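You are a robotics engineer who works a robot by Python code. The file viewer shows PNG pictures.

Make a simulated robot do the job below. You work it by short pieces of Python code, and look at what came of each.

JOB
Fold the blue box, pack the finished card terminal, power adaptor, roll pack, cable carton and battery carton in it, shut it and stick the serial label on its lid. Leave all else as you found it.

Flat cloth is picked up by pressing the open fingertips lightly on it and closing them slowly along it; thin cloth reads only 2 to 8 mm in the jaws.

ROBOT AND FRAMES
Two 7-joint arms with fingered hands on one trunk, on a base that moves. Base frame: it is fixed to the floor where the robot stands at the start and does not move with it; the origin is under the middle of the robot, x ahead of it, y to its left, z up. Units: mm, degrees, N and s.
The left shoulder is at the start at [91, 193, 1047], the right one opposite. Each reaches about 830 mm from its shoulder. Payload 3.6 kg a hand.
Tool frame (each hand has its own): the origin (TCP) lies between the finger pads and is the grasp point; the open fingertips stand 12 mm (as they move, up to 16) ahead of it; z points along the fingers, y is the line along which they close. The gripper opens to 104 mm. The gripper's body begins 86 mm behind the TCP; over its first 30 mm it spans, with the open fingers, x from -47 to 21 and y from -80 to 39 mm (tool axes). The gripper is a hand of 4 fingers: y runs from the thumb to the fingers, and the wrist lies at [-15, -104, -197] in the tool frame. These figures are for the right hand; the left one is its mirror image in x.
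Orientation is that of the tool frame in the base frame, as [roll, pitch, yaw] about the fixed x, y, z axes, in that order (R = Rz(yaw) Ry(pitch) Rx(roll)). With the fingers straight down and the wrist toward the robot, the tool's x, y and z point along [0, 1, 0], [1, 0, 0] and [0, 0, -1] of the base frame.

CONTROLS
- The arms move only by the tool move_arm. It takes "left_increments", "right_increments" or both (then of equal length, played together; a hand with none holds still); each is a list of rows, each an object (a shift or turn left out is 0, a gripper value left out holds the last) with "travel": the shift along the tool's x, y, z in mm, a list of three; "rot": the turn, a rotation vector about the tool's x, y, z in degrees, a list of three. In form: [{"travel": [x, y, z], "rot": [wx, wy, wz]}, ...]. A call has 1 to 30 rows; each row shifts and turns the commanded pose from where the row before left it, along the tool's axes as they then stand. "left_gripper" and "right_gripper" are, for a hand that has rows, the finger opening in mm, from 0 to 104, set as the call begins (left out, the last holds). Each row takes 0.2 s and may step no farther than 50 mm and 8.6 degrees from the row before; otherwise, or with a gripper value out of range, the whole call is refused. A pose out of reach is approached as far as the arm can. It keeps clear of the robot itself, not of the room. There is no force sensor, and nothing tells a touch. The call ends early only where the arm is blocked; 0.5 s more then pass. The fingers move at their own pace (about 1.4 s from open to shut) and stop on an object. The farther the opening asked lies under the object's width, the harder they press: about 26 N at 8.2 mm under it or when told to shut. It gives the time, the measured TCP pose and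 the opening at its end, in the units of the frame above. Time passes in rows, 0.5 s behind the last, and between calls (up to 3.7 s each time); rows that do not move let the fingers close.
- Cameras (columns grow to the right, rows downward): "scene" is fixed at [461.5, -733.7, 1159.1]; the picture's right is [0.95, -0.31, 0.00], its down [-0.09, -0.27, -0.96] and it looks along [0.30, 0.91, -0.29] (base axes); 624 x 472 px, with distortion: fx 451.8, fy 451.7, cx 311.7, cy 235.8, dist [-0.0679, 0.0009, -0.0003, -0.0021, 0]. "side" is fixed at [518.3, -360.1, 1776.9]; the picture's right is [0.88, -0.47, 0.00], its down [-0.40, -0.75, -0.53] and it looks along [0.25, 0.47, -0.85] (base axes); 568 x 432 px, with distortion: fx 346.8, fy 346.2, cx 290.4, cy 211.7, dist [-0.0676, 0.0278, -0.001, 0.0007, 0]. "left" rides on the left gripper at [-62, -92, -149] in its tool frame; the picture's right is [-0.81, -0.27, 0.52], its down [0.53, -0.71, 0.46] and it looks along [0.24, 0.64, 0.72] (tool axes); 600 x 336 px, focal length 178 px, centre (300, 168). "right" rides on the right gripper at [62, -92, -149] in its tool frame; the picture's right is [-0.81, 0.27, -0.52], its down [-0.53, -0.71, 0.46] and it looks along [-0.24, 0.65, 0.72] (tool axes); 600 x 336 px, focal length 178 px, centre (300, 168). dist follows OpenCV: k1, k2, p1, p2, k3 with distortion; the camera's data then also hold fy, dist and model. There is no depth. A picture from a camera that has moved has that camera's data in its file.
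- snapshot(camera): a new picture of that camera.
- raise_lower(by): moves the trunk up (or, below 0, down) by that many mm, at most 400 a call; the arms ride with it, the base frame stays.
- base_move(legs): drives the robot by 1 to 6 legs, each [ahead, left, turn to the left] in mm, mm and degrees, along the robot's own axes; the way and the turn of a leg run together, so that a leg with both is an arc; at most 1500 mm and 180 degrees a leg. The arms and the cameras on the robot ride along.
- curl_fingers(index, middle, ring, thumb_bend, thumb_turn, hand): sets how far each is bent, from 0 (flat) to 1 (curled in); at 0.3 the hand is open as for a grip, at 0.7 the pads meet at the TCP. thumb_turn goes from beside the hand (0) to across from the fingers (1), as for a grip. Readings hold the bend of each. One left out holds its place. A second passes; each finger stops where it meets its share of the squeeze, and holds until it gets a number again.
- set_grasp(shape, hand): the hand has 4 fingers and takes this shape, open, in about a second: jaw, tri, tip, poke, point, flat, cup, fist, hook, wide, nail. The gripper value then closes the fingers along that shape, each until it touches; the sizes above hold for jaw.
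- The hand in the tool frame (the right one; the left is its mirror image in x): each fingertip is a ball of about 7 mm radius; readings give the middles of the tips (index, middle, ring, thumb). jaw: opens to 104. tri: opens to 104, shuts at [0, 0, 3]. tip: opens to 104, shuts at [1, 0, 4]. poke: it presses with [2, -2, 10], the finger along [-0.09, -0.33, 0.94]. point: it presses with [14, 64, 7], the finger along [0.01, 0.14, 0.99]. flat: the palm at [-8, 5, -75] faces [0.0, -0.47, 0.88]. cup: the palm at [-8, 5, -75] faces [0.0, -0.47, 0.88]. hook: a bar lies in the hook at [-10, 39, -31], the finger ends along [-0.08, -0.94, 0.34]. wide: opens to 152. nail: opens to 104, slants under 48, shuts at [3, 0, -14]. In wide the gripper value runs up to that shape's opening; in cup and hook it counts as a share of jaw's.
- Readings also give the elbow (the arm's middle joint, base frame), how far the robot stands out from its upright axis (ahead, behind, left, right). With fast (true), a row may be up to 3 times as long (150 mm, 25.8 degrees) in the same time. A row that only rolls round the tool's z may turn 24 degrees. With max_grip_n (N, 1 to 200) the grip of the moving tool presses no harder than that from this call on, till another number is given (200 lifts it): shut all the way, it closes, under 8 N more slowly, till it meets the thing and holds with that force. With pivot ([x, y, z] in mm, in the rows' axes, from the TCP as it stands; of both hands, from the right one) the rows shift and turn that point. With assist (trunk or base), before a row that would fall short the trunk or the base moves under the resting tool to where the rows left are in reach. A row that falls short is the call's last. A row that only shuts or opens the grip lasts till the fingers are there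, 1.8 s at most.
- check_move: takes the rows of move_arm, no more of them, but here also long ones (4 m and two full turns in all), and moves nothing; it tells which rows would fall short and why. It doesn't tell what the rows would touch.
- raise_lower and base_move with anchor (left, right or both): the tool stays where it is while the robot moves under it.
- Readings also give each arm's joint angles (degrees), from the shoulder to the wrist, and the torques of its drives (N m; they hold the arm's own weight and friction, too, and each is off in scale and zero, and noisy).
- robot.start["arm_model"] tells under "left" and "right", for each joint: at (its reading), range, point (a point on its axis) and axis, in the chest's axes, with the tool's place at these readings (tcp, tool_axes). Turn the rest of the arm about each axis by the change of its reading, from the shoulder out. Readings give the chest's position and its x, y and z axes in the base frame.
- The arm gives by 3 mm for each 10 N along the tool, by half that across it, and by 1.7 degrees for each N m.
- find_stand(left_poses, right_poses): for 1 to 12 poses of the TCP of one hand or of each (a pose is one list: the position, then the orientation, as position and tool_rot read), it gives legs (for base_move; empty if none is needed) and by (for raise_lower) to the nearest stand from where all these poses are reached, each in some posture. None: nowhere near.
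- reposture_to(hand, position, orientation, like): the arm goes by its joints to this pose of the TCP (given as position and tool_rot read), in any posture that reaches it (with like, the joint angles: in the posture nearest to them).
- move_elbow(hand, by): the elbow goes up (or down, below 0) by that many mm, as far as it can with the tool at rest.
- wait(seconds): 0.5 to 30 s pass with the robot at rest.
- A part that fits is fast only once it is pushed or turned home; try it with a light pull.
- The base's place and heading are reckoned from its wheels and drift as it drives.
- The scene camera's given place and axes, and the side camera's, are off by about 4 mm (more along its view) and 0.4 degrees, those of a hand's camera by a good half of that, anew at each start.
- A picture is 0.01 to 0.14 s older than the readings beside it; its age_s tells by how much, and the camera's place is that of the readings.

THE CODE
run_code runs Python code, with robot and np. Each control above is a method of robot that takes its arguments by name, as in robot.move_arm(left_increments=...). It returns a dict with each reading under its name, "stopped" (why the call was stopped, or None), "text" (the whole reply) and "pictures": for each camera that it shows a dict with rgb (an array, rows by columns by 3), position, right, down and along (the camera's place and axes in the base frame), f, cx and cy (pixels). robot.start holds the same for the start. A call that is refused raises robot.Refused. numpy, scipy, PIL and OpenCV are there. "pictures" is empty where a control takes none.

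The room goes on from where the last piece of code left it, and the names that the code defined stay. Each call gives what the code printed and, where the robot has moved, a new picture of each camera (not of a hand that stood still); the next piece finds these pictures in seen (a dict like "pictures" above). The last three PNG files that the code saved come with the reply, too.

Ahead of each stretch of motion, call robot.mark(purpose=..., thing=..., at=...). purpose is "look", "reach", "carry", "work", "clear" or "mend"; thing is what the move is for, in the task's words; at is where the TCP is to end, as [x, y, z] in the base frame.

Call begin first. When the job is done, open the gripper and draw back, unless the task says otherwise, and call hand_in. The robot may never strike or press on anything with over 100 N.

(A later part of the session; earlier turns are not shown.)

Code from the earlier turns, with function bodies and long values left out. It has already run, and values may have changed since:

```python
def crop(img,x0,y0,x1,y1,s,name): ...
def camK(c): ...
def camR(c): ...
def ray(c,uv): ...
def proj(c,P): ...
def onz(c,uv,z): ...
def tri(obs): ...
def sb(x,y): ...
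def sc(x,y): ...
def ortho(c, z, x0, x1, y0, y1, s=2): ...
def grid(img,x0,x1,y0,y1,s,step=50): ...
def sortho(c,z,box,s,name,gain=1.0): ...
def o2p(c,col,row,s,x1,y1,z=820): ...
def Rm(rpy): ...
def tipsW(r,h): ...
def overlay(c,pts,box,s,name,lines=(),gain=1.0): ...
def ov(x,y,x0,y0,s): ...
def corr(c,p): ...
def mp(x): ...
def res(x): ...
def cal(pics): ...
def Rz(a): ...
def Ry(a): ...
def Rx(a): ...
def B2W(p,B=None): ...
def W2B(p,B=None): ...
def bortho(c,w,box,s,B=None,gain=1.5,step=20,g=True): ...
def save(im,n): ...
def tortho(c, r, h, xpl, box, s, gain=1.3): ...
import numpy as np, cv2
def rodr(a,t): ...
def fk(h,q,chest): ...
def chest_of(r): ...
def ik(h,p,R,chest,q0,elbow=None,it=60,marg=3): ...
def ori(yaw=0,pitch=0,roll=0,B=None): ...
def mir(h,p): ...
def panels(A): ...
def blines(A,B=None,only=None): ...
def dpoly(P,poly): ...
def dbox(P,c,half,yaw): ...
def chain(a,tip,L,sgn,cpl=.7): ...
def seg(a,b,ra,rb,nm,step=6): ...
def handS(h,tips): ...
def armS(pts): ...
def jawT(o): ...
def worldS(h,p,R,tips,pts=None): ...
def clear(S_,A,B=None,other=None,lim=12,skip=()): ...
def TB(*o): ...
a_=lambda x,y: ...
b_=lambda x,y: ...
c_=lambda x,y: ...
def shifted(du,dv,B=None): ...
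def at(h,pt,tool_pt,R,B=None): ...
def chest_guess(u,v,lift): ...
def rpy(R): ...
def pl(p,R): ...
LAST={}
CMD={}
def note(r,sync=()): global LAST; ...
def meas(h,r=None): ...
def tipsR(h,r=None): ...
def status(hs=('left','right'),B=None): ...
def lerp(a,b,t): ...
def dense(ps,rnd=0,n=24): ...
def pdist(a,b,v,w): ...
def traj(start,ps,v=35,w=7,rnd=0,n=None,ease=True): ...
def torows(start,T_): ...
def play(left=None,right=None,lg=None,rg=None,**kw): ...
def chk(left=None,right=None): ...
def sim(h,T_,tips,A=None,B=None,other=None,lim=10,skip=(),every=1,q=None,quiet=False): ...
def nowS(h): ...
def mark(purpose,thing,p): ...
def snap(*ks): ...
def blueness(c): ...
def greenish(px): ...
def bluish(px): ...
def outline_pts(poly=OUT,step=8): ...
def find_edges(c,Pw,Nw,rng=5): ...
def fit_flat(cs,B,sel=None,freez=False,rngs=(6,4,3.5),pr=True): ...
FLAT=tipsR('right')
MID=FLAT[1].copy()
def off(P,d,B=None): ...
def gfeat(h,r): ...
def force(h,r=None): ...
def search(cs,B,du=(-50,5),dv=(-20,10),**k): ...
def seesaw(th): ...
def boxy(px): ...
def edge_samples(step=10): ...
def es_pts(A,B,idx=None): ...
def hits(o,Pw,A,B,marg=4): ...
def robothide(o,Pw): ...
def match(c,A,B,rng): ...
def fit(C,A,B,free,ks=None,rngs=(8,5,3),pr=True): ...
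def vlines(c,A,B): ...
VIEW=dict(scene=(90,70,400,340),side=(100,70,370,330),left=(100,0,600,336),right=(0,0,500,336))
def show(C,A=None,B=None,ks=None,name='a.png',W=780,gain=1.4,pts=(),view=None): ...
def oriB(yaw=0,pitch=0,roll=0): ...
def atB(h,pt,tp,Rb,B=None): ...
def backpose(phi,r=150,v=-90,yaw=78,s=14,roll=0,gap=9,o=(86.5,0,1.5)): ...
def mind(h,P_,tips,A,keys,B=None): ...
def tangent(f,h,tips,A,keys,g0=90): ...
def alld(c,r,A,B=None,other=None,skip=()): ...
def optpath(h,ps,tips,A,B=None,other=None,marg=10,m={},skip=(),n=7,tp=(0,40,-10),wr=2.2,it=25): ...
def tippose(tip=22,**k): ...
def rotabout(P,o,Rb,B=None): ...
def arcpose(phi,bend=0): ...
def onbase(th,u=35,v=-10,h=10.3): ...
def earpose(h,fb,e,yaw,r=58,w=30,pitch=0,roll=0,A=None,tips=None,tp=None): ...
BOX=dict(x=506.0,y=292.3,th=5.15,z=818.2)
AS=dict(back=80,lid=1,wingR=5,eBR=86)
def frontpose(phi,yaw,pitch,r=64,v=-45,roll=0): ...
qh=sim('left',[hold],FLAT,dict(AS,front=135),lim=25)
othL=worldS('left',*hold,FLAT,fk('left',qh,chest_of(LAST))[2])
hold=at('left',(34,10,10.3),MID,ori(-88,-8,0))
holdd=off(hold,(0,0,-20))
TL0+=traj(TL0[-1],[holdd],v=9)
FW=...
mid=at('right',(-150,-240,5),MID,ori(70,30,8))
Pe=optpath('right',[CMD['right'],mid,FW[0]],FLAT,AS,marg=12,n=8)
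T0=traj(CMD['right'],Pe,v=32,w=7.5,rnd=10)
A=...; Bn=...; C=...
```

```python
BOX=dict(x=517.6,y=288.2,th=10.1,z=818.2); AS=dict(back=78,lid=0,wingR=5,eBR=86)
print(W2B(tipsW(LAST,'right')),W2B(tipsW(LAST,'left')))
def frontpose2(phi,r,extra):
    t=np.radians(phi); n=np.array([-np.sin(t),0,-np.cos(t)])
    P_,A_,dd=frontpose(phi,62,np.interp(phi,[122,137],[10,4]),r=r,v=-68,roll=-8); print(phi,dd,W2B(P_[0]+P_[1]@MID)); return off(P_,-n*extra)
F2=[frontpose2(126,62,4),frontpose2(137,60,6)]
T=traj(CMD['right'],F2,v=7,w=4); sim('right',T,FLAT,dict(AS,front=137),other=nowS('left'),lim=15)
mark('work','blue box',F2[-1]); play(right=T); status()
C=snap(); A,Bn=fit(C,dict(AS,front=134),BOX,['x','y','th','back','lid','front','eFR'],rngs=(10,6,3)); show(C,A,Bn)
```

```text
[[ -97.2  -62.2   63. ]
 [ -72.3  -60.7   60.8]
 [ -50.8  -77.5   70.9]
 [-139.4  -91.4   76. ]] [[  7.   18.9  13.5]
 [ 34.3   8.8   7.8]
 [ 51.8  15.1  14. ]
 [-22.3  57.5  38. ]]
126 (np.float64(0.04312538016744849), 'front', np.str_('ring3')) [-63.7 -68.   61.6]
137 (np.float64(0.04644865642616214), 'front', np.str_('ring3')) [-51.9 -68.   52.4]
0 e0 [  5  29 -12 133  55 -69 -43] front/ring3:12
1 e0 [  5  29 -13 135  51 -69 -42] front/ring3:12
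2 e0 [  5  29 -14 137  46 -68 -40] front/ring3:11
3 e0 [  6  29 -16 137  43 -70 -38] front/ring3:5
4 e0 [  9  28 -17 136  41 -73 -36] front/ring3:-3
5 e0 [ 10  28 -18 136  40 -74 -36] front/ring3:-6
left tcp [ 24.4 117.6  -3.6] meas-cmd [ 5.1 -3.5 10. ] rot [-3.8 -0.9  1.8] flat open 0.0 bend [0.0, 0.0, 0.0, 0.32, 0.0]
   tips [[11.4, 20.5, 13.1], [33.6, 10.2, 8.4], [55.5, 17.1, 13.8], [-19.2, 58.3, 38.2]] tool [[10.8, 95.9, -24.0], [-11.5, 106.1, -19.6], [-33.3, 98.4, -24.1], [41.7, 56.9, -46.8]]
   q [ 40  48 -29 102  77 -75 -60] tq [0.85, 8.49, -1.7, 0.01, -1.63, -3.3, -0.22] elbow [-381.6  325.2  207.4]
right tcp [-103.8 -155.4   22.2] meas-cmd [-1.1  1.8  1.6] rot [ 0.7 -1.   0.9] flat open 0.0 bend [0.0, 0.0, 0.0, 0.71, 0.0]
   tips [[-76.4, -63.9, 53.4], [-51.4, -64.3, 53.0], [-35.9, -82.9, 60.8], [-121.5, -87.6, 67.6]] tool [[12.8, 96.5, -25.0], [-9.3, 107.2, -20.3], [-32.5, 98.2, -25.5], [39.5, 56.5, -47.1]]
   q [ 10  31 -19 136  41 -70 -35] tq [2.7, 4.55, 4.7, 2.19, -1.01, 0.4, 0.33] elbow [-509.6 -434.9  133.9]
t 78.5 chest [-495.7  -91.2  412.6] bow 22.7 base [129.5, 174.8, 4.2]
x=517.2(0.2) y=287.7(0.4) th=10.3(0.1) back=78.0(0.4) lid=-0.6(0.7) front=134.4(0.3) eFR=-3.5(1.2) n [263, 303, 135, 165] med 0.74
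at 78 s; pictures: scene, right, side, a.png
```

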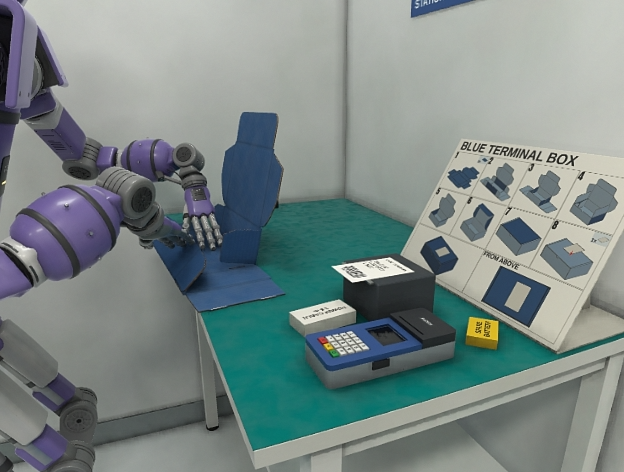

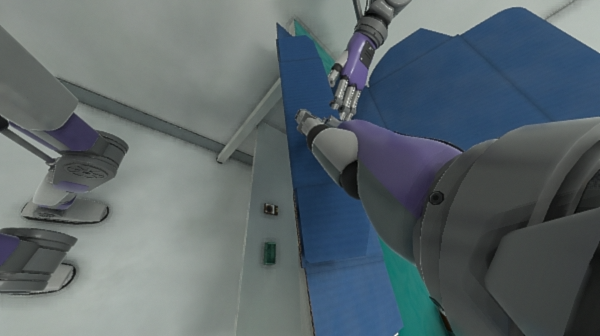

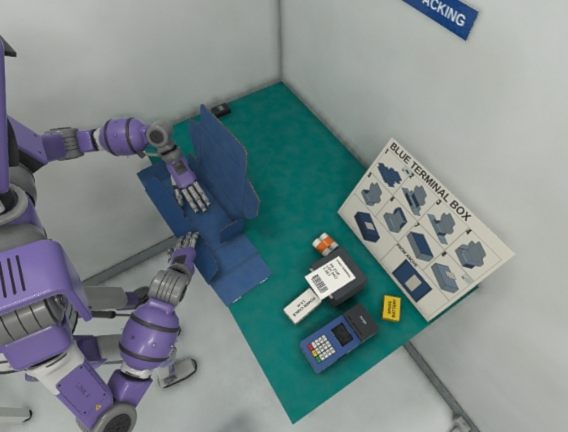

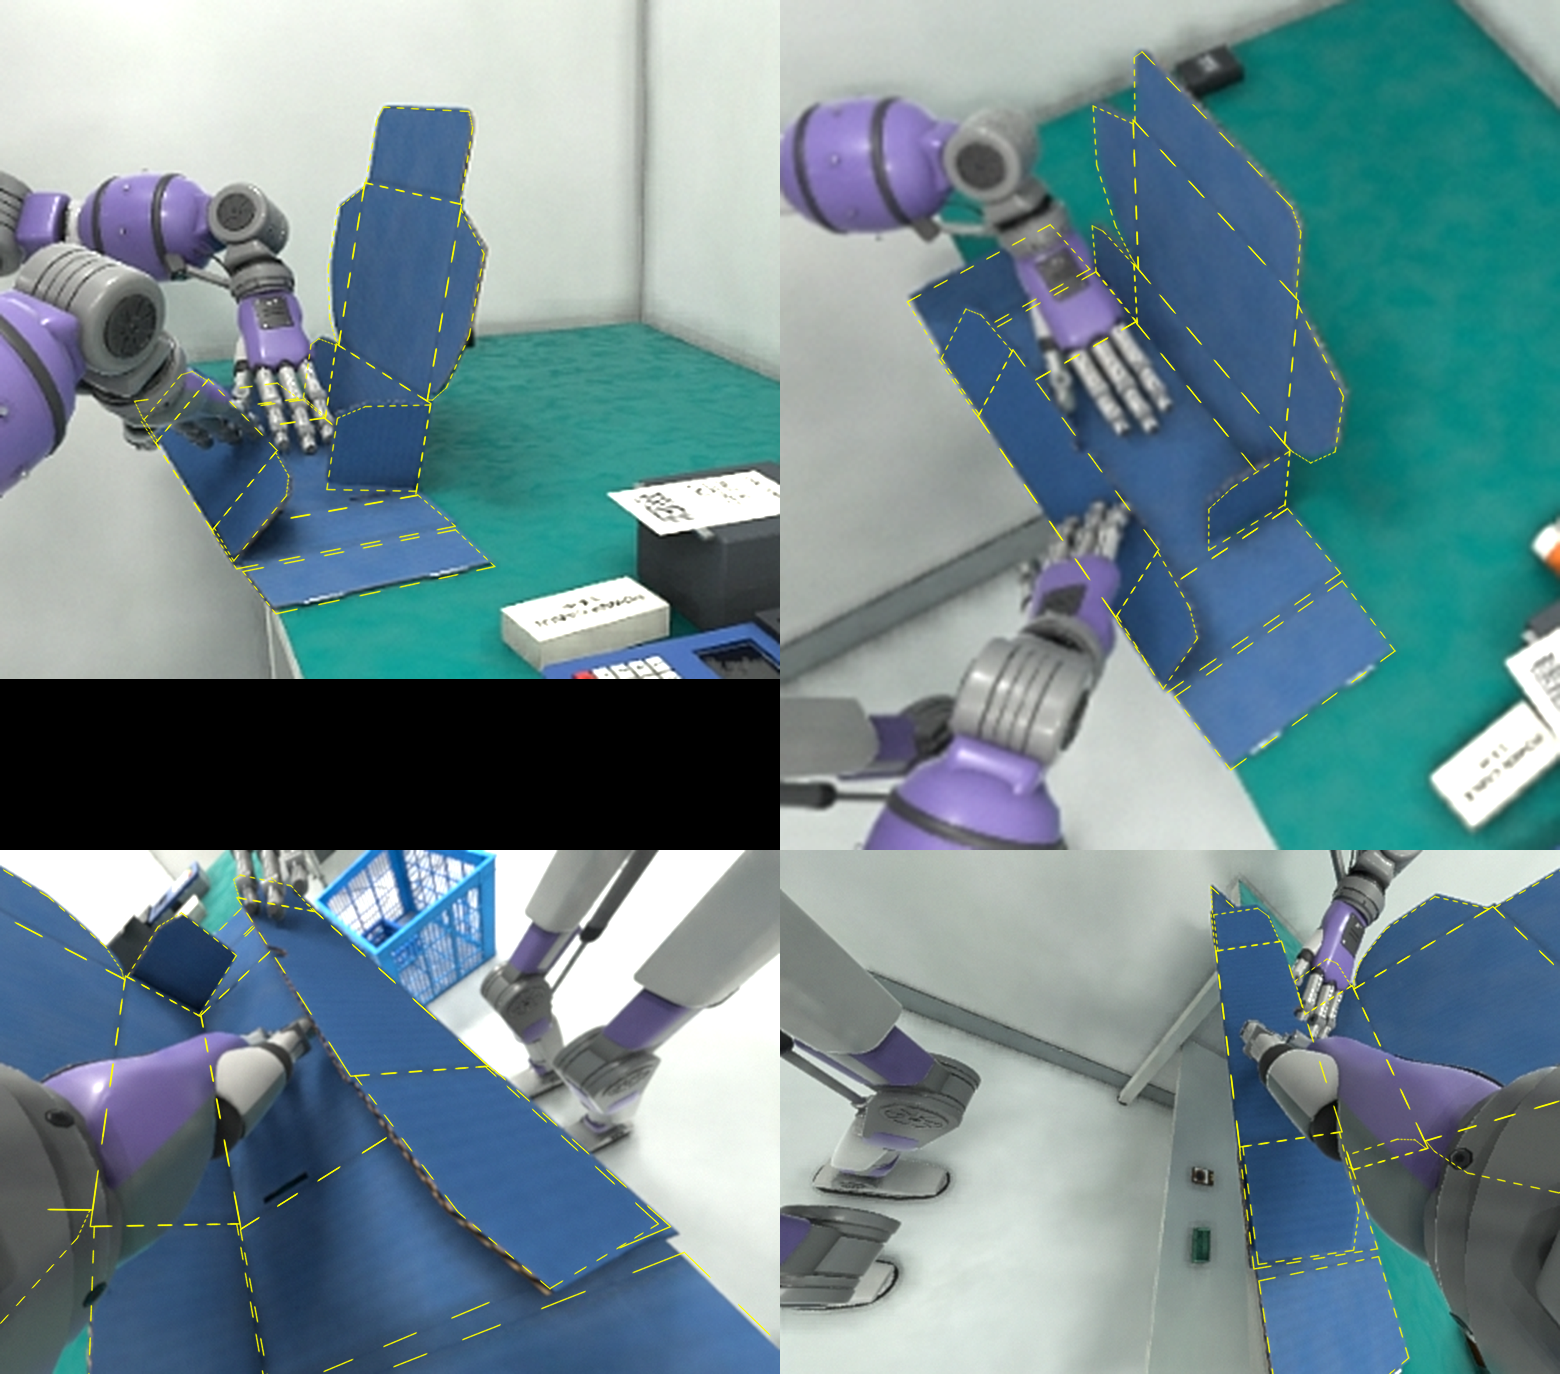

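```python
BOX=dict(x=517.3,y=287.8,th=10.25,z=818.2)
t=np.radians(138); pmore=off(CMD['right'],-np.array([-np.sin(t),0,-np.cos(t)])*6)
back=[frontpose(phi,62,pi,r=58,v=v)[0] for phi,pi,v in((118,8,-70),(95,8,-72),(72,8,-85))]
A85=dict(AS,front=82)
E0=earpose('right',-1,-22,45,r=58,w=30,pitch=5,A=A85)[0]
T=traj(CMD['right'],[pmore],v=3,ease=False); T+=traj(pmore,back+[E0],v=22,rnd=10)
sim('right',T[7:],FLAT,A85,lim=15); chk(right=T)
mark('work','blue box',E0); play(right=T); status()
C=snap(); A,Bn=fit(C,A85,BOX,['x','y','th','back','lid','front','eFR'],rngs=(10,6,3)); show(C,A,Bn)
```

```text
0 e2 [-11  31  -4 141  53 -67 -44] front/ring3:9
1 e5 [-16  31   1 141  54 -64 -45] eFR/ring3:13 front/ring3:14
2 e6 [-21  30   5 141  55 -61 -45] 
3 e6 [-26  28  10 141  55 -59 -46] 
4 e5 [-27  27  11 141  55 -58 -46] 
right check: every row is in reach
right fingertips at the last pose, as now bent (base frame): [[393.0, 98.0, 853.0], [417.0, 95.0, 849.0], [430.0, 75.0, 853.0], [346.0, 80.0, 871.0]]
left tcp [ 24.8 117.4  -3.3] meas-cmd [ 4.8 -4.1 10.3] rot [-3.9 -0.9  1.8] flat open 0.0 bend [0.0, 0.0, 0.0, 0.32, 0.0]
   tips [[11.6, 20.3, 13.6], [32.1, 9.7, 9.5], [55.6, 16.8, 14.3], [-19.0, 58.2, 38.6]] tool [[10.8, 95.9, -24.0], [-9.9, 106.3, -20.3], [-33.3, 98.4, -24.1], [41.7, 56.9, -46.8]]
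   q [ 40  48 -29 102  77 -75 -60] tq [0.6, 8.93, -1.32, -0.56, -1.72, -3.34, -0.2] elbow [-388.1  323.8  199.6]
right tcp [-213.  -239.     0.7] meas-cmd [ 1.   0.2 -1.3] rot [ 0.2 -0.1  0.2] flat open 0.0 bend [0.0, 0.0, 0.0, 0.71, 0.0]
   tips [[-156.0, -163.4, 34.4], [-132.5, -171.1, 30.6], [-122.9, -194.5, 33.2], [-204.4, -174.3, 52.8]] tool [[12.8, 96.5, -25.0], [-9.3, 107.2, -20.3], [-32.6, 97.6, -23.8], [39.5, 56.5, -47.1]]
   q [-29  36   8 142  52 -51 -37] tq [-3.41, 2.88, 2.23, 4.24, 0.21, 0.5, 0.07] elbow [-655.  -467.8  227.2]
t 82.0 chest [-495.4  -90.9  412.7] bow 22.8 base [129.5, 174.8, 4.2]
x=519.2(0.2) y=288.7(0.2) th=9.8(0.1) back=78.4(0.4) lid=-0.9(0.6) front=88.2(0.3) eFR=-1.0(0.5) n [345, 370, 184, 136] med 0.59
at 82 s; pictures: scene, right, side, a.png
```

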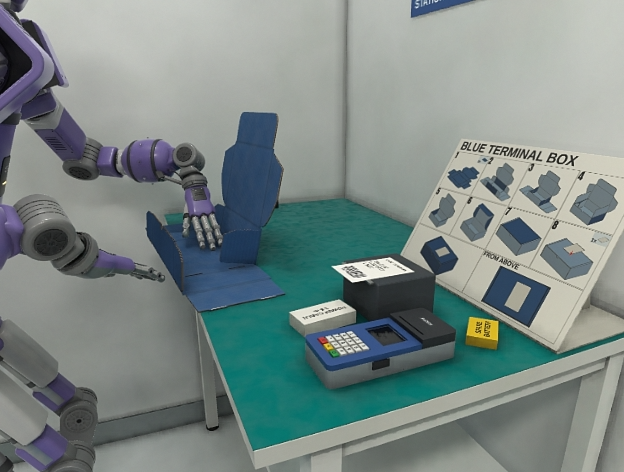

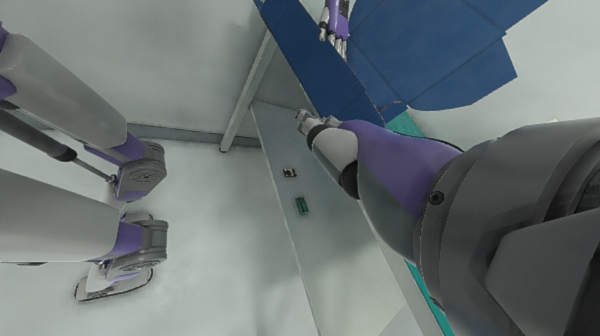

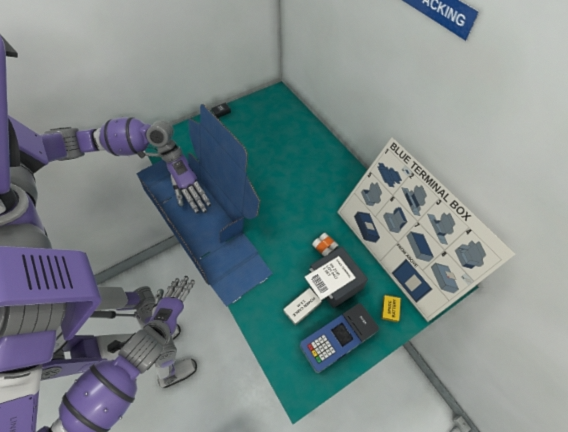

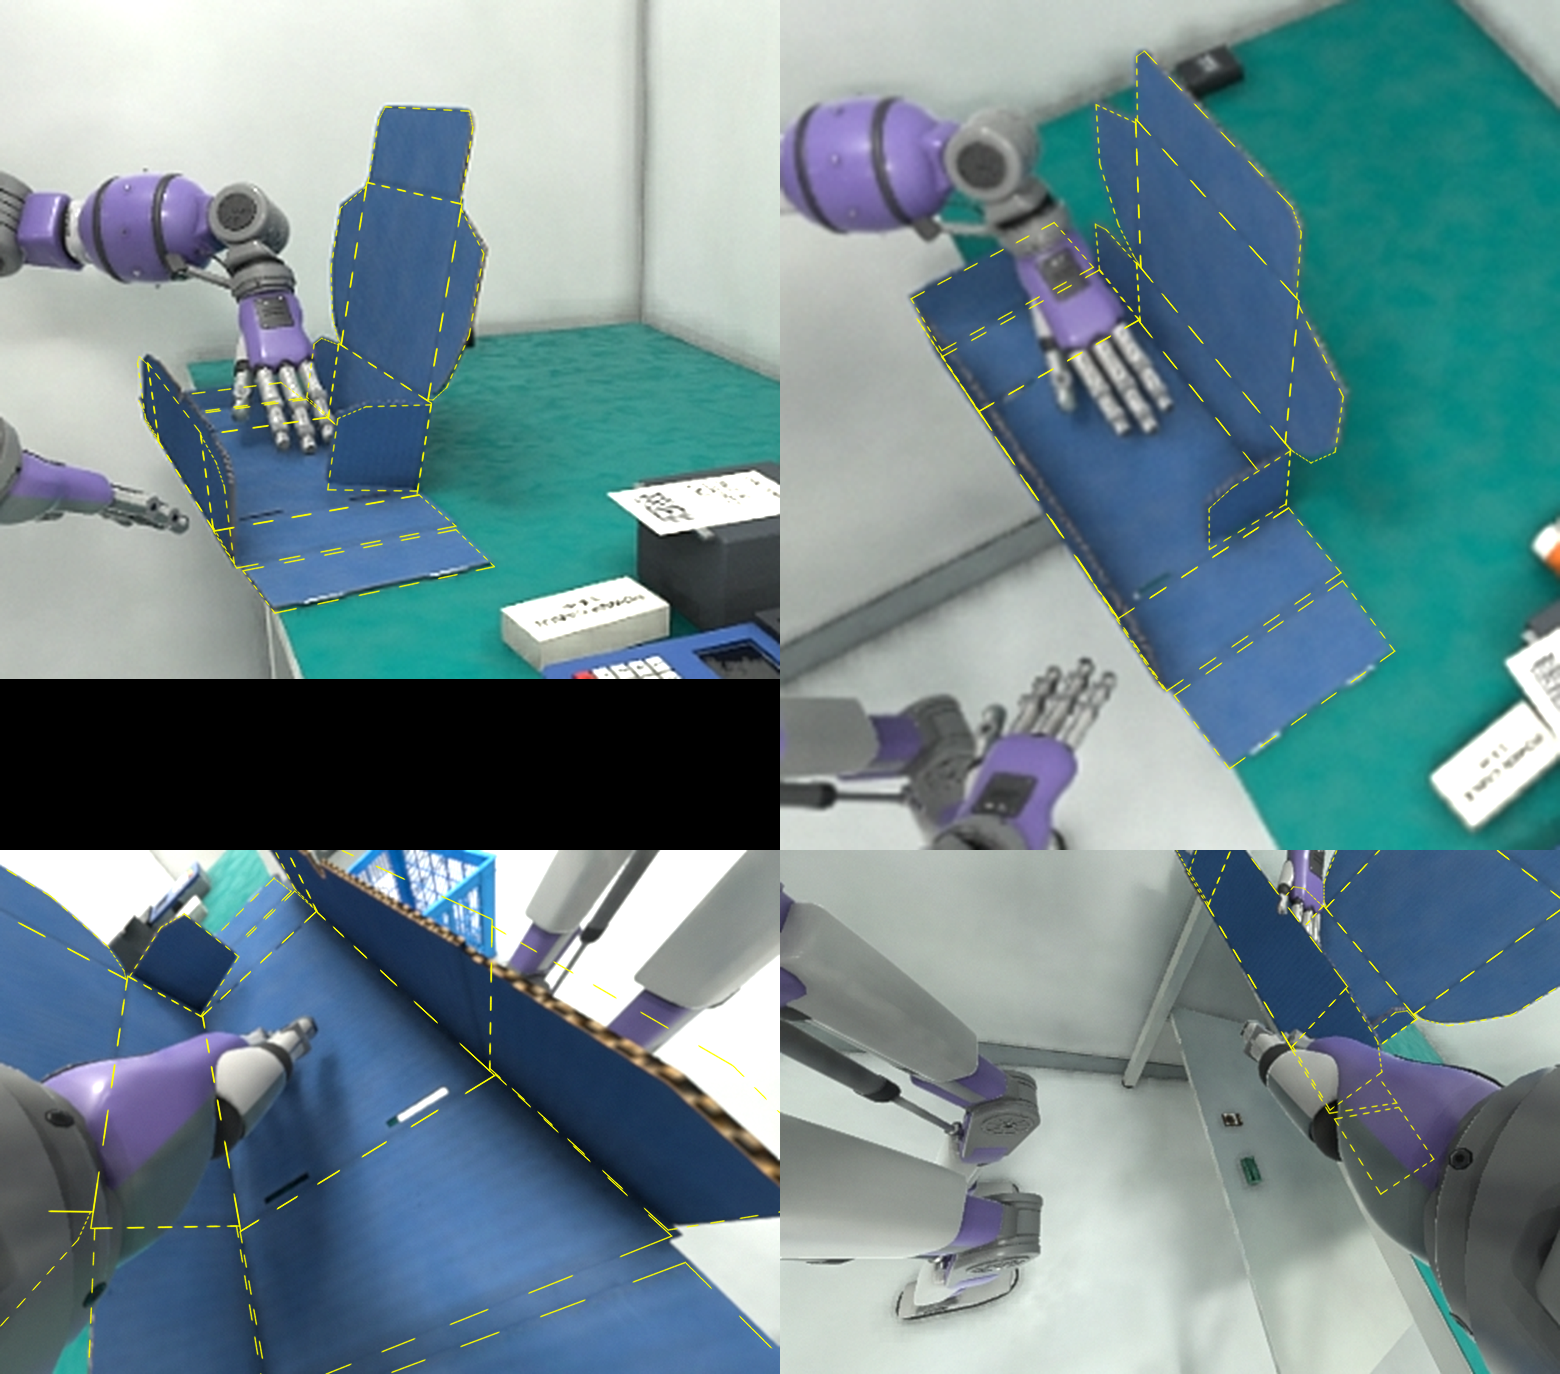

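```python
C=snap()
for f0 in(85,94): A,Bn=fit(C,dict(AS,front=f0),BOX,['x','y','th','back','lid','front','eFR','eFL'],rngs=(10,6,3))
show(C,A,Bn,ks=['left','scene'])
BOX=dict(x=518.0,y=288.2,th=10.1,z=818.2); AS=dict(back=78,lid=0,wingR=5,eBR=86,front=90)
EF=[];q=None;oth=nowS('left')
for e in(-5,15,35,55,75,95,113,130):
    P_,A_,dd=earpose('right',-1,e,np.interp(e,[0,90,130],[50,75,95]),r=np.interp(e,[0,60],[50,58]),w=28,pitch=5); EF.append(P_)
    print(e,W2B(P_[0]+P_[1]@MID),end=' '); q=sim('right',[P_],FLAT,A_,q=q,other=oth,lim=15)
```

```text
x=518.7(0.2) y=288.5(0.2) th=10.0(0.1) back=78.2(0.4) lid=-0.7(0.6) front=88.3(0.2) eFR=-0.7(0.5) eFL=1.7(0.7) n [351, 370, 177, 138] med 0.63
x=518.7(0.2) y=288.4(0.3) th=10.0(0.1) back=78.2(0.4) lid=-0.7(0.6) front=88.7(0.4) eFR=-0.9(0.5) eFL=1.9(0.5) n [353, 370, 174, 136] med 0.60
-5 [-113.7 -176.9   28. ] 0 e0 [-19  26  12 138  58 -67 -49] eFR/ring3:0
15 [ -89.6 -183.5   28. ] 0 e0 [-10  27  12 133  62 -74 -52] eFR/ring3:0
35 [ -64.4 -179.9   28. ] 0 e0 [  0  28   9 127  64 -79 -54] eFR/ring3:0
55 [ -45.1 -169.1   28. ] 0 e0 [  9  29   4 121  66 -82 -57] eFR/middle3:0
75 [ -33.3 -152.5   28. ] 0 e0 [ 16  29  -1 117  66 -85 -59] eFR/middle3:0
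95 [ -28.5 -132.8   28. ] 0 e0 [ 23  28  -6 112  67 -88 -62] eFR/middle3:0 eBR/ring3:12
113 [ -30.2 -114.5   28. ] 0 e0 [ 30  27 -11 107  69 -92 -68] eFR/middle3:0 eBR/ring3:10
130 [-35.7 -99.9  28. ] 0 e0 [ 35  25 -15 101  70 -97 -73] eFR/index3:0 eBR/ring2:13
at 82 s; pictures: a.png
```

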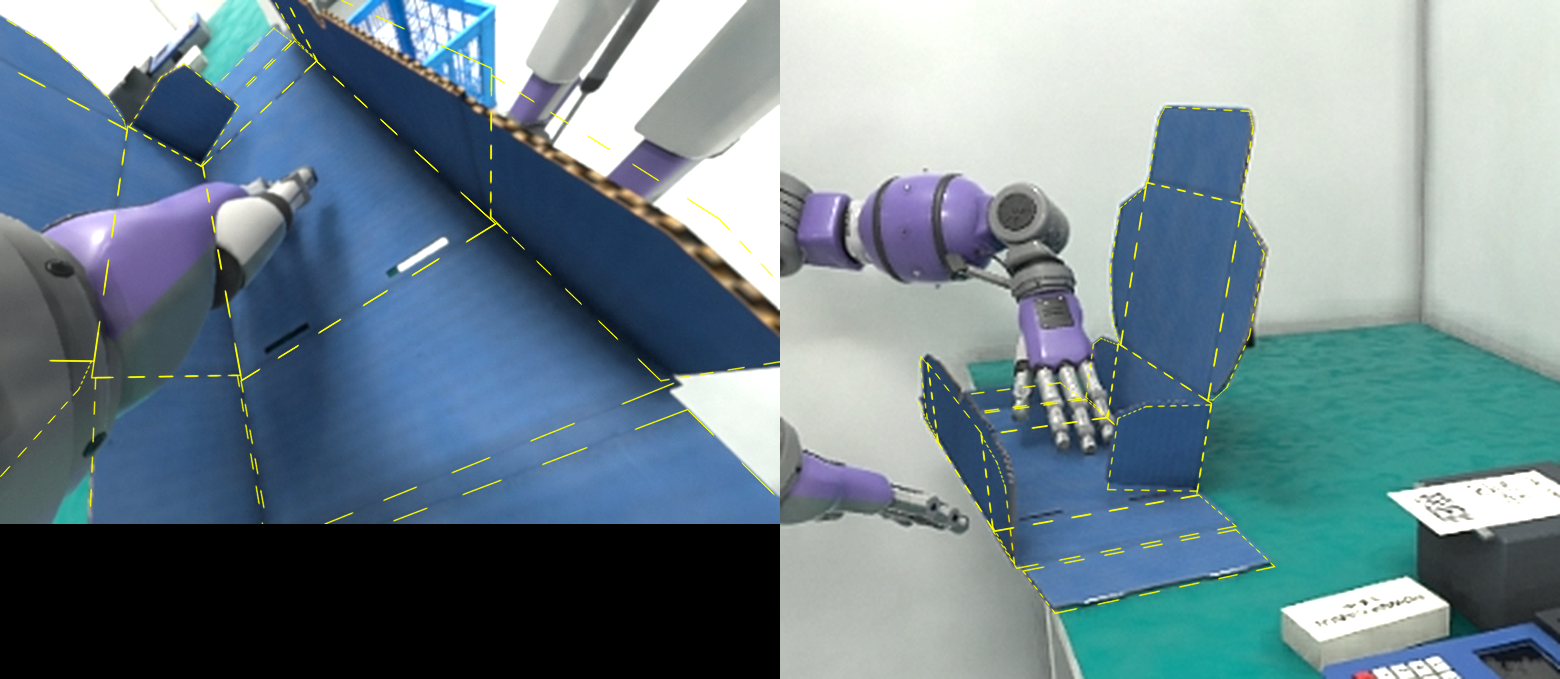

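```python
EF=[earpose('right',-1,e,np.interp(e,[0,90,130],[50,75,95]),r=np.interp(e,[0,60],[52,58]),w=22,pitch=5)[0] for e in(-5,15,35,55,75,95,113,128)]
T=traj(CMD['right'],EF,v=15,w=6,rnd=8)
mark('work','blue box',EF[-1]); play(right=T); status()
C=snap(); A,Bn=fit(C,dict(AS,eFR=127),BOX,['x','y','th','back','lid','front','eFR'],rngs=(10,6,3)); show(C,A,Bn,name='b.png',ks=['side','left'])
pb=at('right',(10,-205,45),MID,ori(65,-8))
mark('clear','blue box',pb); play(right=traj(CMD['right'],[EF[-3],EF[-4],pb],v=25,rnd=15))
C=snap(); A,Bn=fit(C,dict(A,eFR=85),Bn,['x','y','th','back','lid','front','eFR','eBR'],rngs=(10,6,3)); show(C,A,Bn)
```

```text
left tcp [ 23.4 117.4  -3.4] meas-cmd [ 4.5 -3.8 10.2] rot [-3.9 -0.9  1.7] flat open 0.0 bend [0.0, 0.0, 0.0, 0.32, 0.0]
   tips [[10.2, 20.3, 13.5], [31.6, 10.1, 9.2], [54.3, 16.9, 14.2], [-20.3, 58.2, 38.5]] tool [[10.8, 95.9, -24.0], [-10.7, 106.0, -20.0], [-33.3, 98.4, -24.1], [41.7, 56.9, -46.8]]
   q [ 40  48 -29 102  77 -75 -60] tq [0.39, 8.32, -1.5, 0.03, -1.74, -3.08, -0.12] elbow [-387.9  323.3  202. ]
right tcp [ -36.4 -205.5   -6.1] meas-cmd [ 1.5  0.5 -0.1] rot [ 0.1  0.  -0. ] flat open 96.0 bend [0.01, 0.0, 0.0, 0.71, 0.0]
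   tips [[-53.4, -114.3, 26.0], [-32.9, -101.4, 22.2], [-11.0, -108.4, 26.6], [-79.4, -156.3, 45.8]] tool [[10.6, 94.7, -23.8], [-10.8, 105.7, -19.0], [-32.1, 97.6, -24.1], [39.5, 56.5, -47.1]]
   q [ 40  36 -29 101  79 -82 -70] tq [7.74, 3.15, 4.06, 3.14, 0.84, 0.07, 0.08] elbow [-374.7 -454.8  162.8]
t 85.7 chest [-495.2  -90.8  413.4] bow 22.7 base [129.5, 174.8, 4.2]
x=518.7(0.1) y=288.2(0.2) th=10.0(0.0) back=78.9(0.5) lid=-1.6(0.8) front=92.3(0.2) eFR=133.8(0.6) n [139, 339, 190, 140] med 0.83
x=517.8(0.1) y=287.4(0.3) th=9.9(0.1) back=78.1(0.4) lid=-0.8(0.6) front=88.5(0.2) eFR=88.0(1.0) eBR=88.0(0.9) n [188, 362, 202, 188] med 0.62
at 88 s; pictures: scene, right, side, b.png, a.png
```

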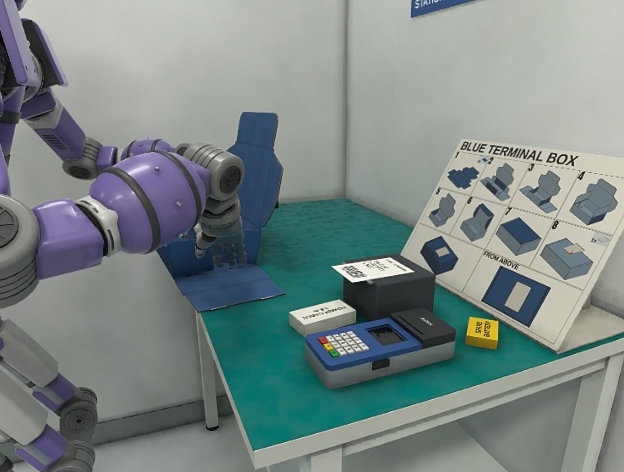

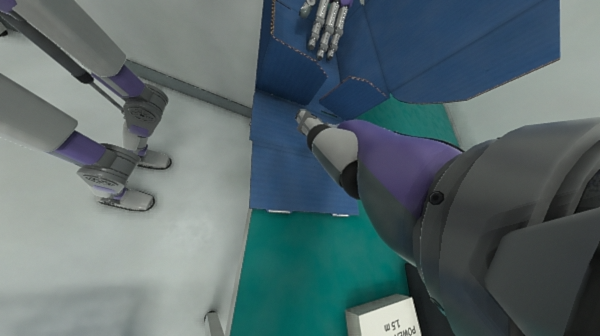

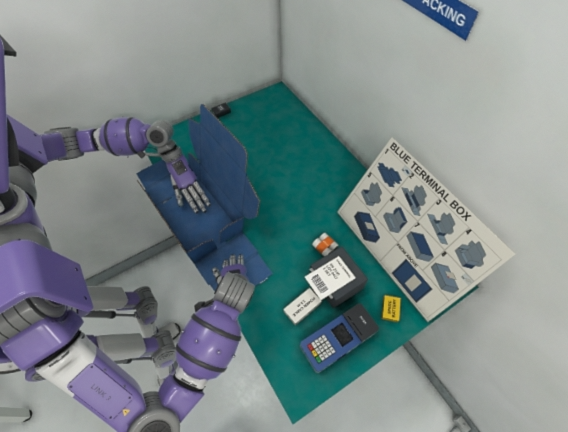

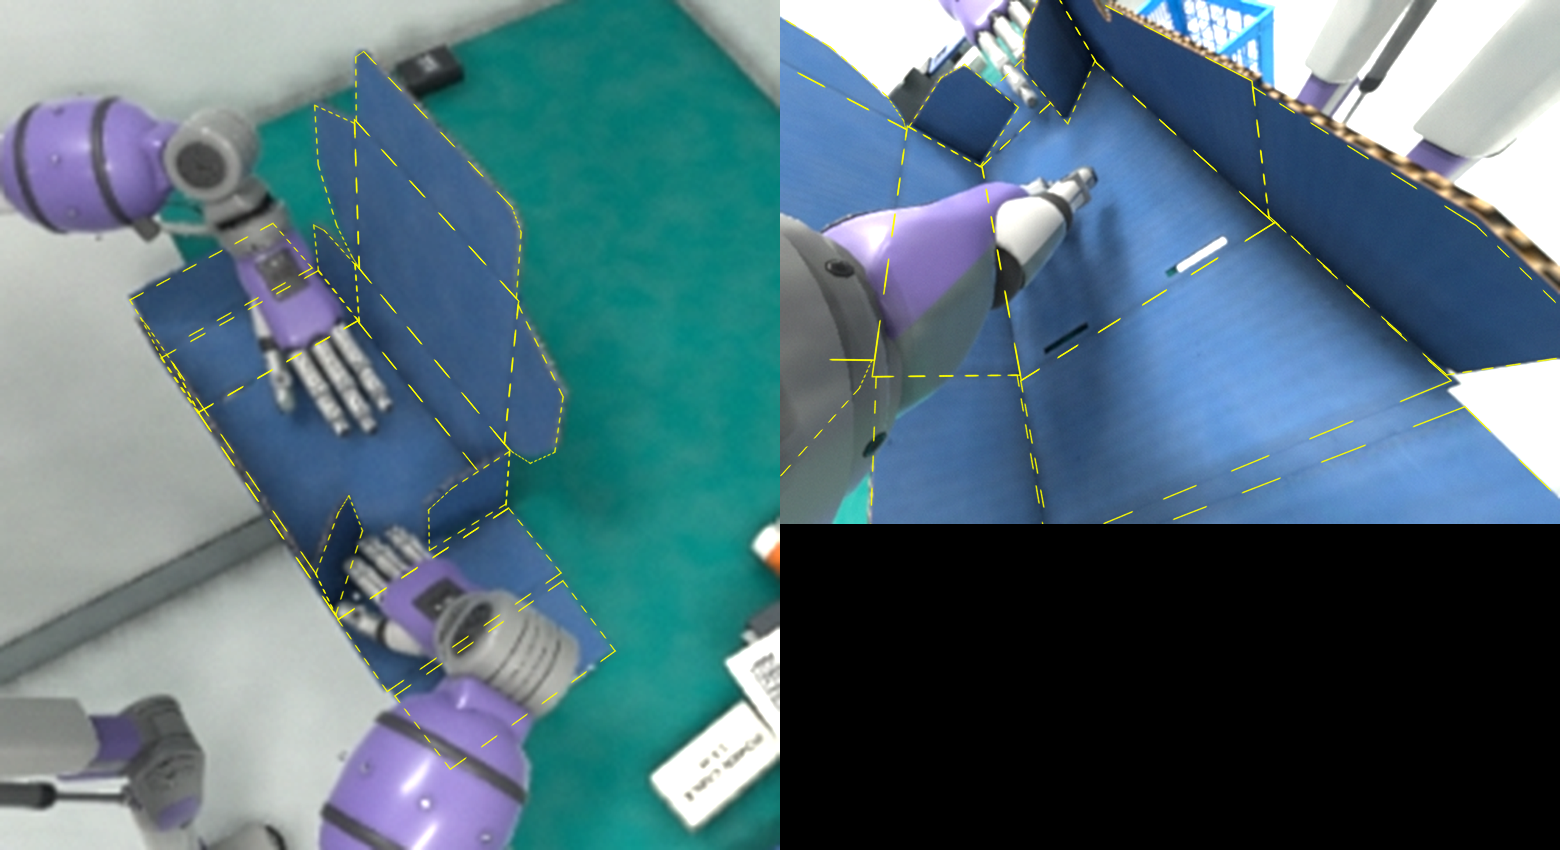

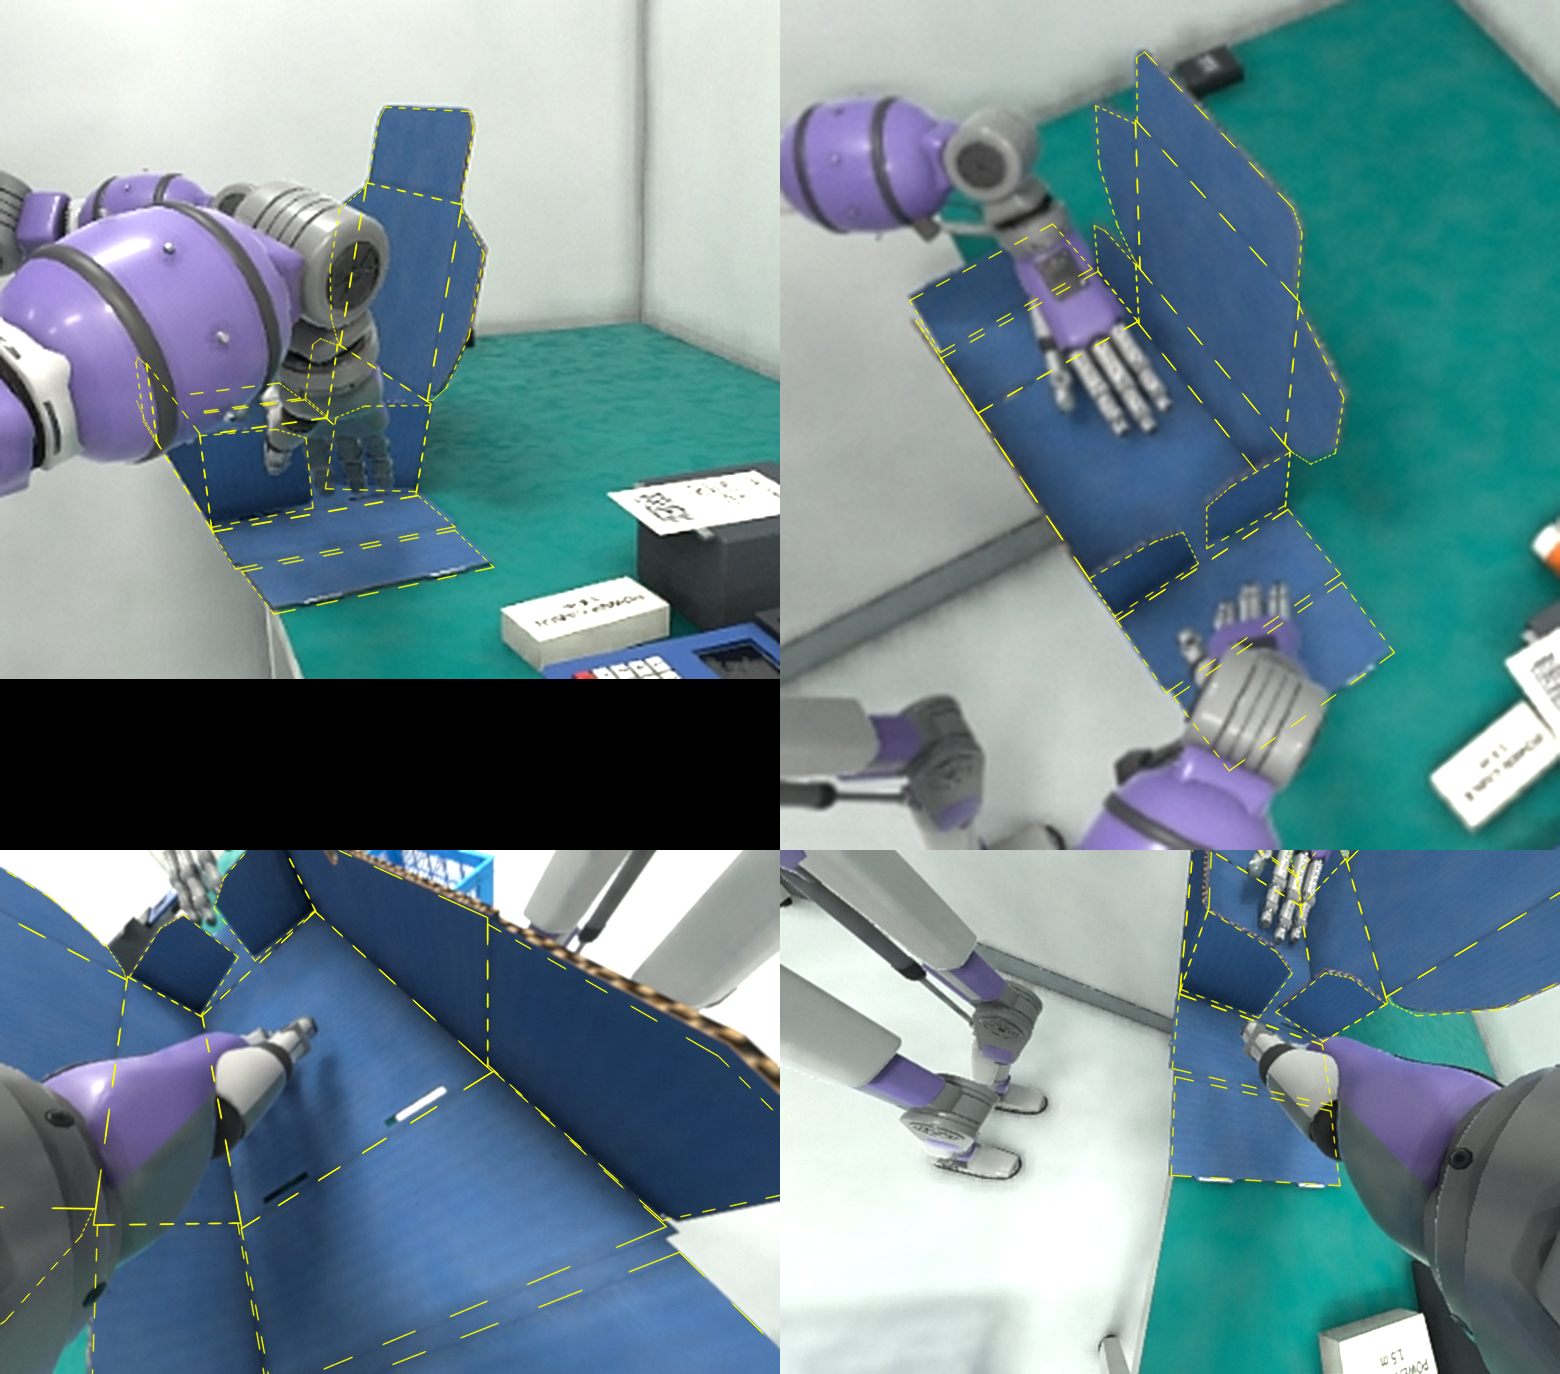

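```python
BOX=dict(x=518.0,y=287.8,th=10.0,z=818.2); AS=dict(back=78,lid=-1,wingR=5,eBR=88,front=88,eFR=88)
Rp=ori(100,8)
f=lambda g:at('right',(86.5+g,-100,38),MID,Rp)
g,dd=tangent(f,'right',FLAT,AS,['back','eBR','lid','wingR'],60); print(g,dd)
g2,dd=tangent(f,'right',FLAT,dict(AS,back=91),['back'],60); print(g2,dd)
p0=f(g+9); p1=f(g2); p2=rotabout(p1,(32,10,0),Rz(-9))
Pe=optpath('right',[CMD['right'],at('right',(115,-175,42),MID,ori(85,3)),p0],FLAT,AS,marg=8,m=dict(label=20,printer=15),n=7)
T0=traj(CMD['right'],Pe,v=30,w=7.5,rnd=8); sim('right',T0,FLAT,AS,lim=15,every=2)
T1=traj(p0,[p1,p2],v=7,w=3); sim('right',[p1],FLAT,dict(AS,back=91),lim=15); chk(right=T0+T1)
```

```text
36.30626190109978 (np.float64(0.04212471009236651), 'back', np.str_('index2'))
27.14444318303528 (np.float64(0.07103040255280302), 'back', np.str_('index3'))
0 e0 [ 31  30  -3 113  59 -98 -50] 
2 e0 [ 42  27 -10  97  63 -96 -59] 
4 e0 [ 53  24 -17  78  67 -94 -71] 
6 e0 [ 67  17 -23  54  70 -93 -87] back/index3:7 eBR/index3:7
8 e0 [  77   10  -27   32   71  -92 -103] back/index2:9 eBR/index2:9
0 e0 [ 71  13 -26  45  73 -94 -97] back/index3:0 eBR/index2:2
right check: every row is in reach
right fingertips at the last pose, as now bent (base frame): [[613.0, 178.0, 855.0], [632.0, 194.0, 857.0], [655.0, 190.0, 860.0], [593.0, 132.0, 877.0]]
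at 88 s; pictures: scene, side
```

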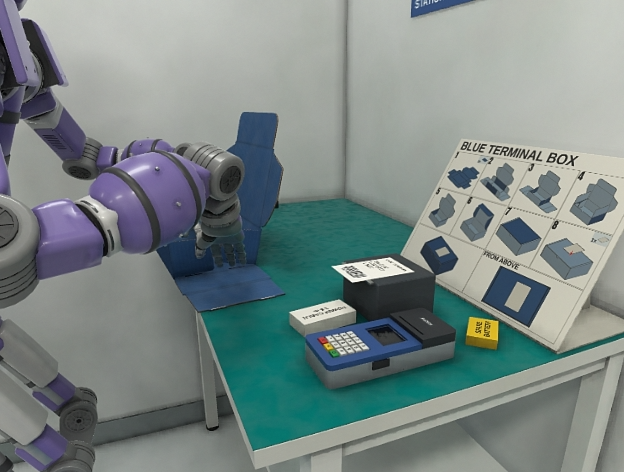

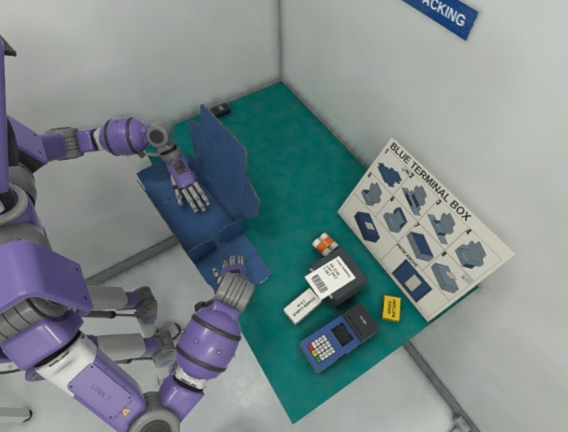

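```python
mark('mend','blue box',p2)
TL_=traj(CMD['left'],[off(CMD['left'],(0,0,13))],v=4,ease=False)
play(left=TL_,right=T0+T1); status()
C=snap(); Bg=dict(x=516.5,y=292,th=2.5,z=818.2)
A,Bn=fit(C,dict(AS,back=90),Bg,['x','y','th','back','lid','front','eFR','eBR'],rngs=(14,10,6,3)); show(C,A,Bn)
```

```text
left tcp [ 16.  121.3   2.5] meas-cmd [-2.8 -0.4  3.1] rot [-1.2 -0.  -0.6] flat open 0.0 bend [0.0, 0.0, 0.0, 0.32, 0.0]
   tips [[-0.6, 24.0, 15.0], [18.1, 11.7, 10.3], [43.3, 18.9, 14.8], [-29.4, 61.8, 42.2]] tool [[10.8, 95.9, -24.0], [-8.6, 107.6, -20.7], [-33.3, 98.4, -24.1], [41.7, 56.9, -46.8]]
   q [ 41  48 -30 104  76 -78 -59] tq [9.54, 6.43, 5.47, 1.57, -0.3, 0.44, 0.34] elbow [-383.   324.5  207.7]
right tcp [  88.1 -214.5    3.8] meas-cmd [ 1.2 -0.4 -0.8] rot [-0.   0.1 -0.6] flat open 95.8 bend [0.0, 0.0, 0.0, 0.71, 0.0]
   tips [[74.8, -120.7, 48.6], [98.3, -112.3, 38.1], [119.6, -120.9, 41.2], [48.3, -165.3, 58.4]] tool [[12.7, 99.2, -31.3], [-10.9, 105.9, -19.8], [-32.1, 97.6, -24.1], [39.5, 56.5, -47.1]]
   q [ 59  24 -29  68  79 -87 -81] tq [12.93, 1.62, 4.02, 3.61, 1.24, -0.78, -0.11] elbow [-281.6 -395.9  188.8]
t 91.7 chest [-494.9  -90.6  413.1] bow 22.6 base [129.5, 174.8, 4.2]
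x=510.0(0.1) y=285.7(0.2) th=6.1(0.0) back=93.1(0.2) lid=-1.3(0.3) front=87.9(0.3) eFR=85.3(0.7) eBR=88.4(1.2) n [202, 363, 221, 265] med 0.83
at 92 s; pictures: scene, right, left, side, a.png
```

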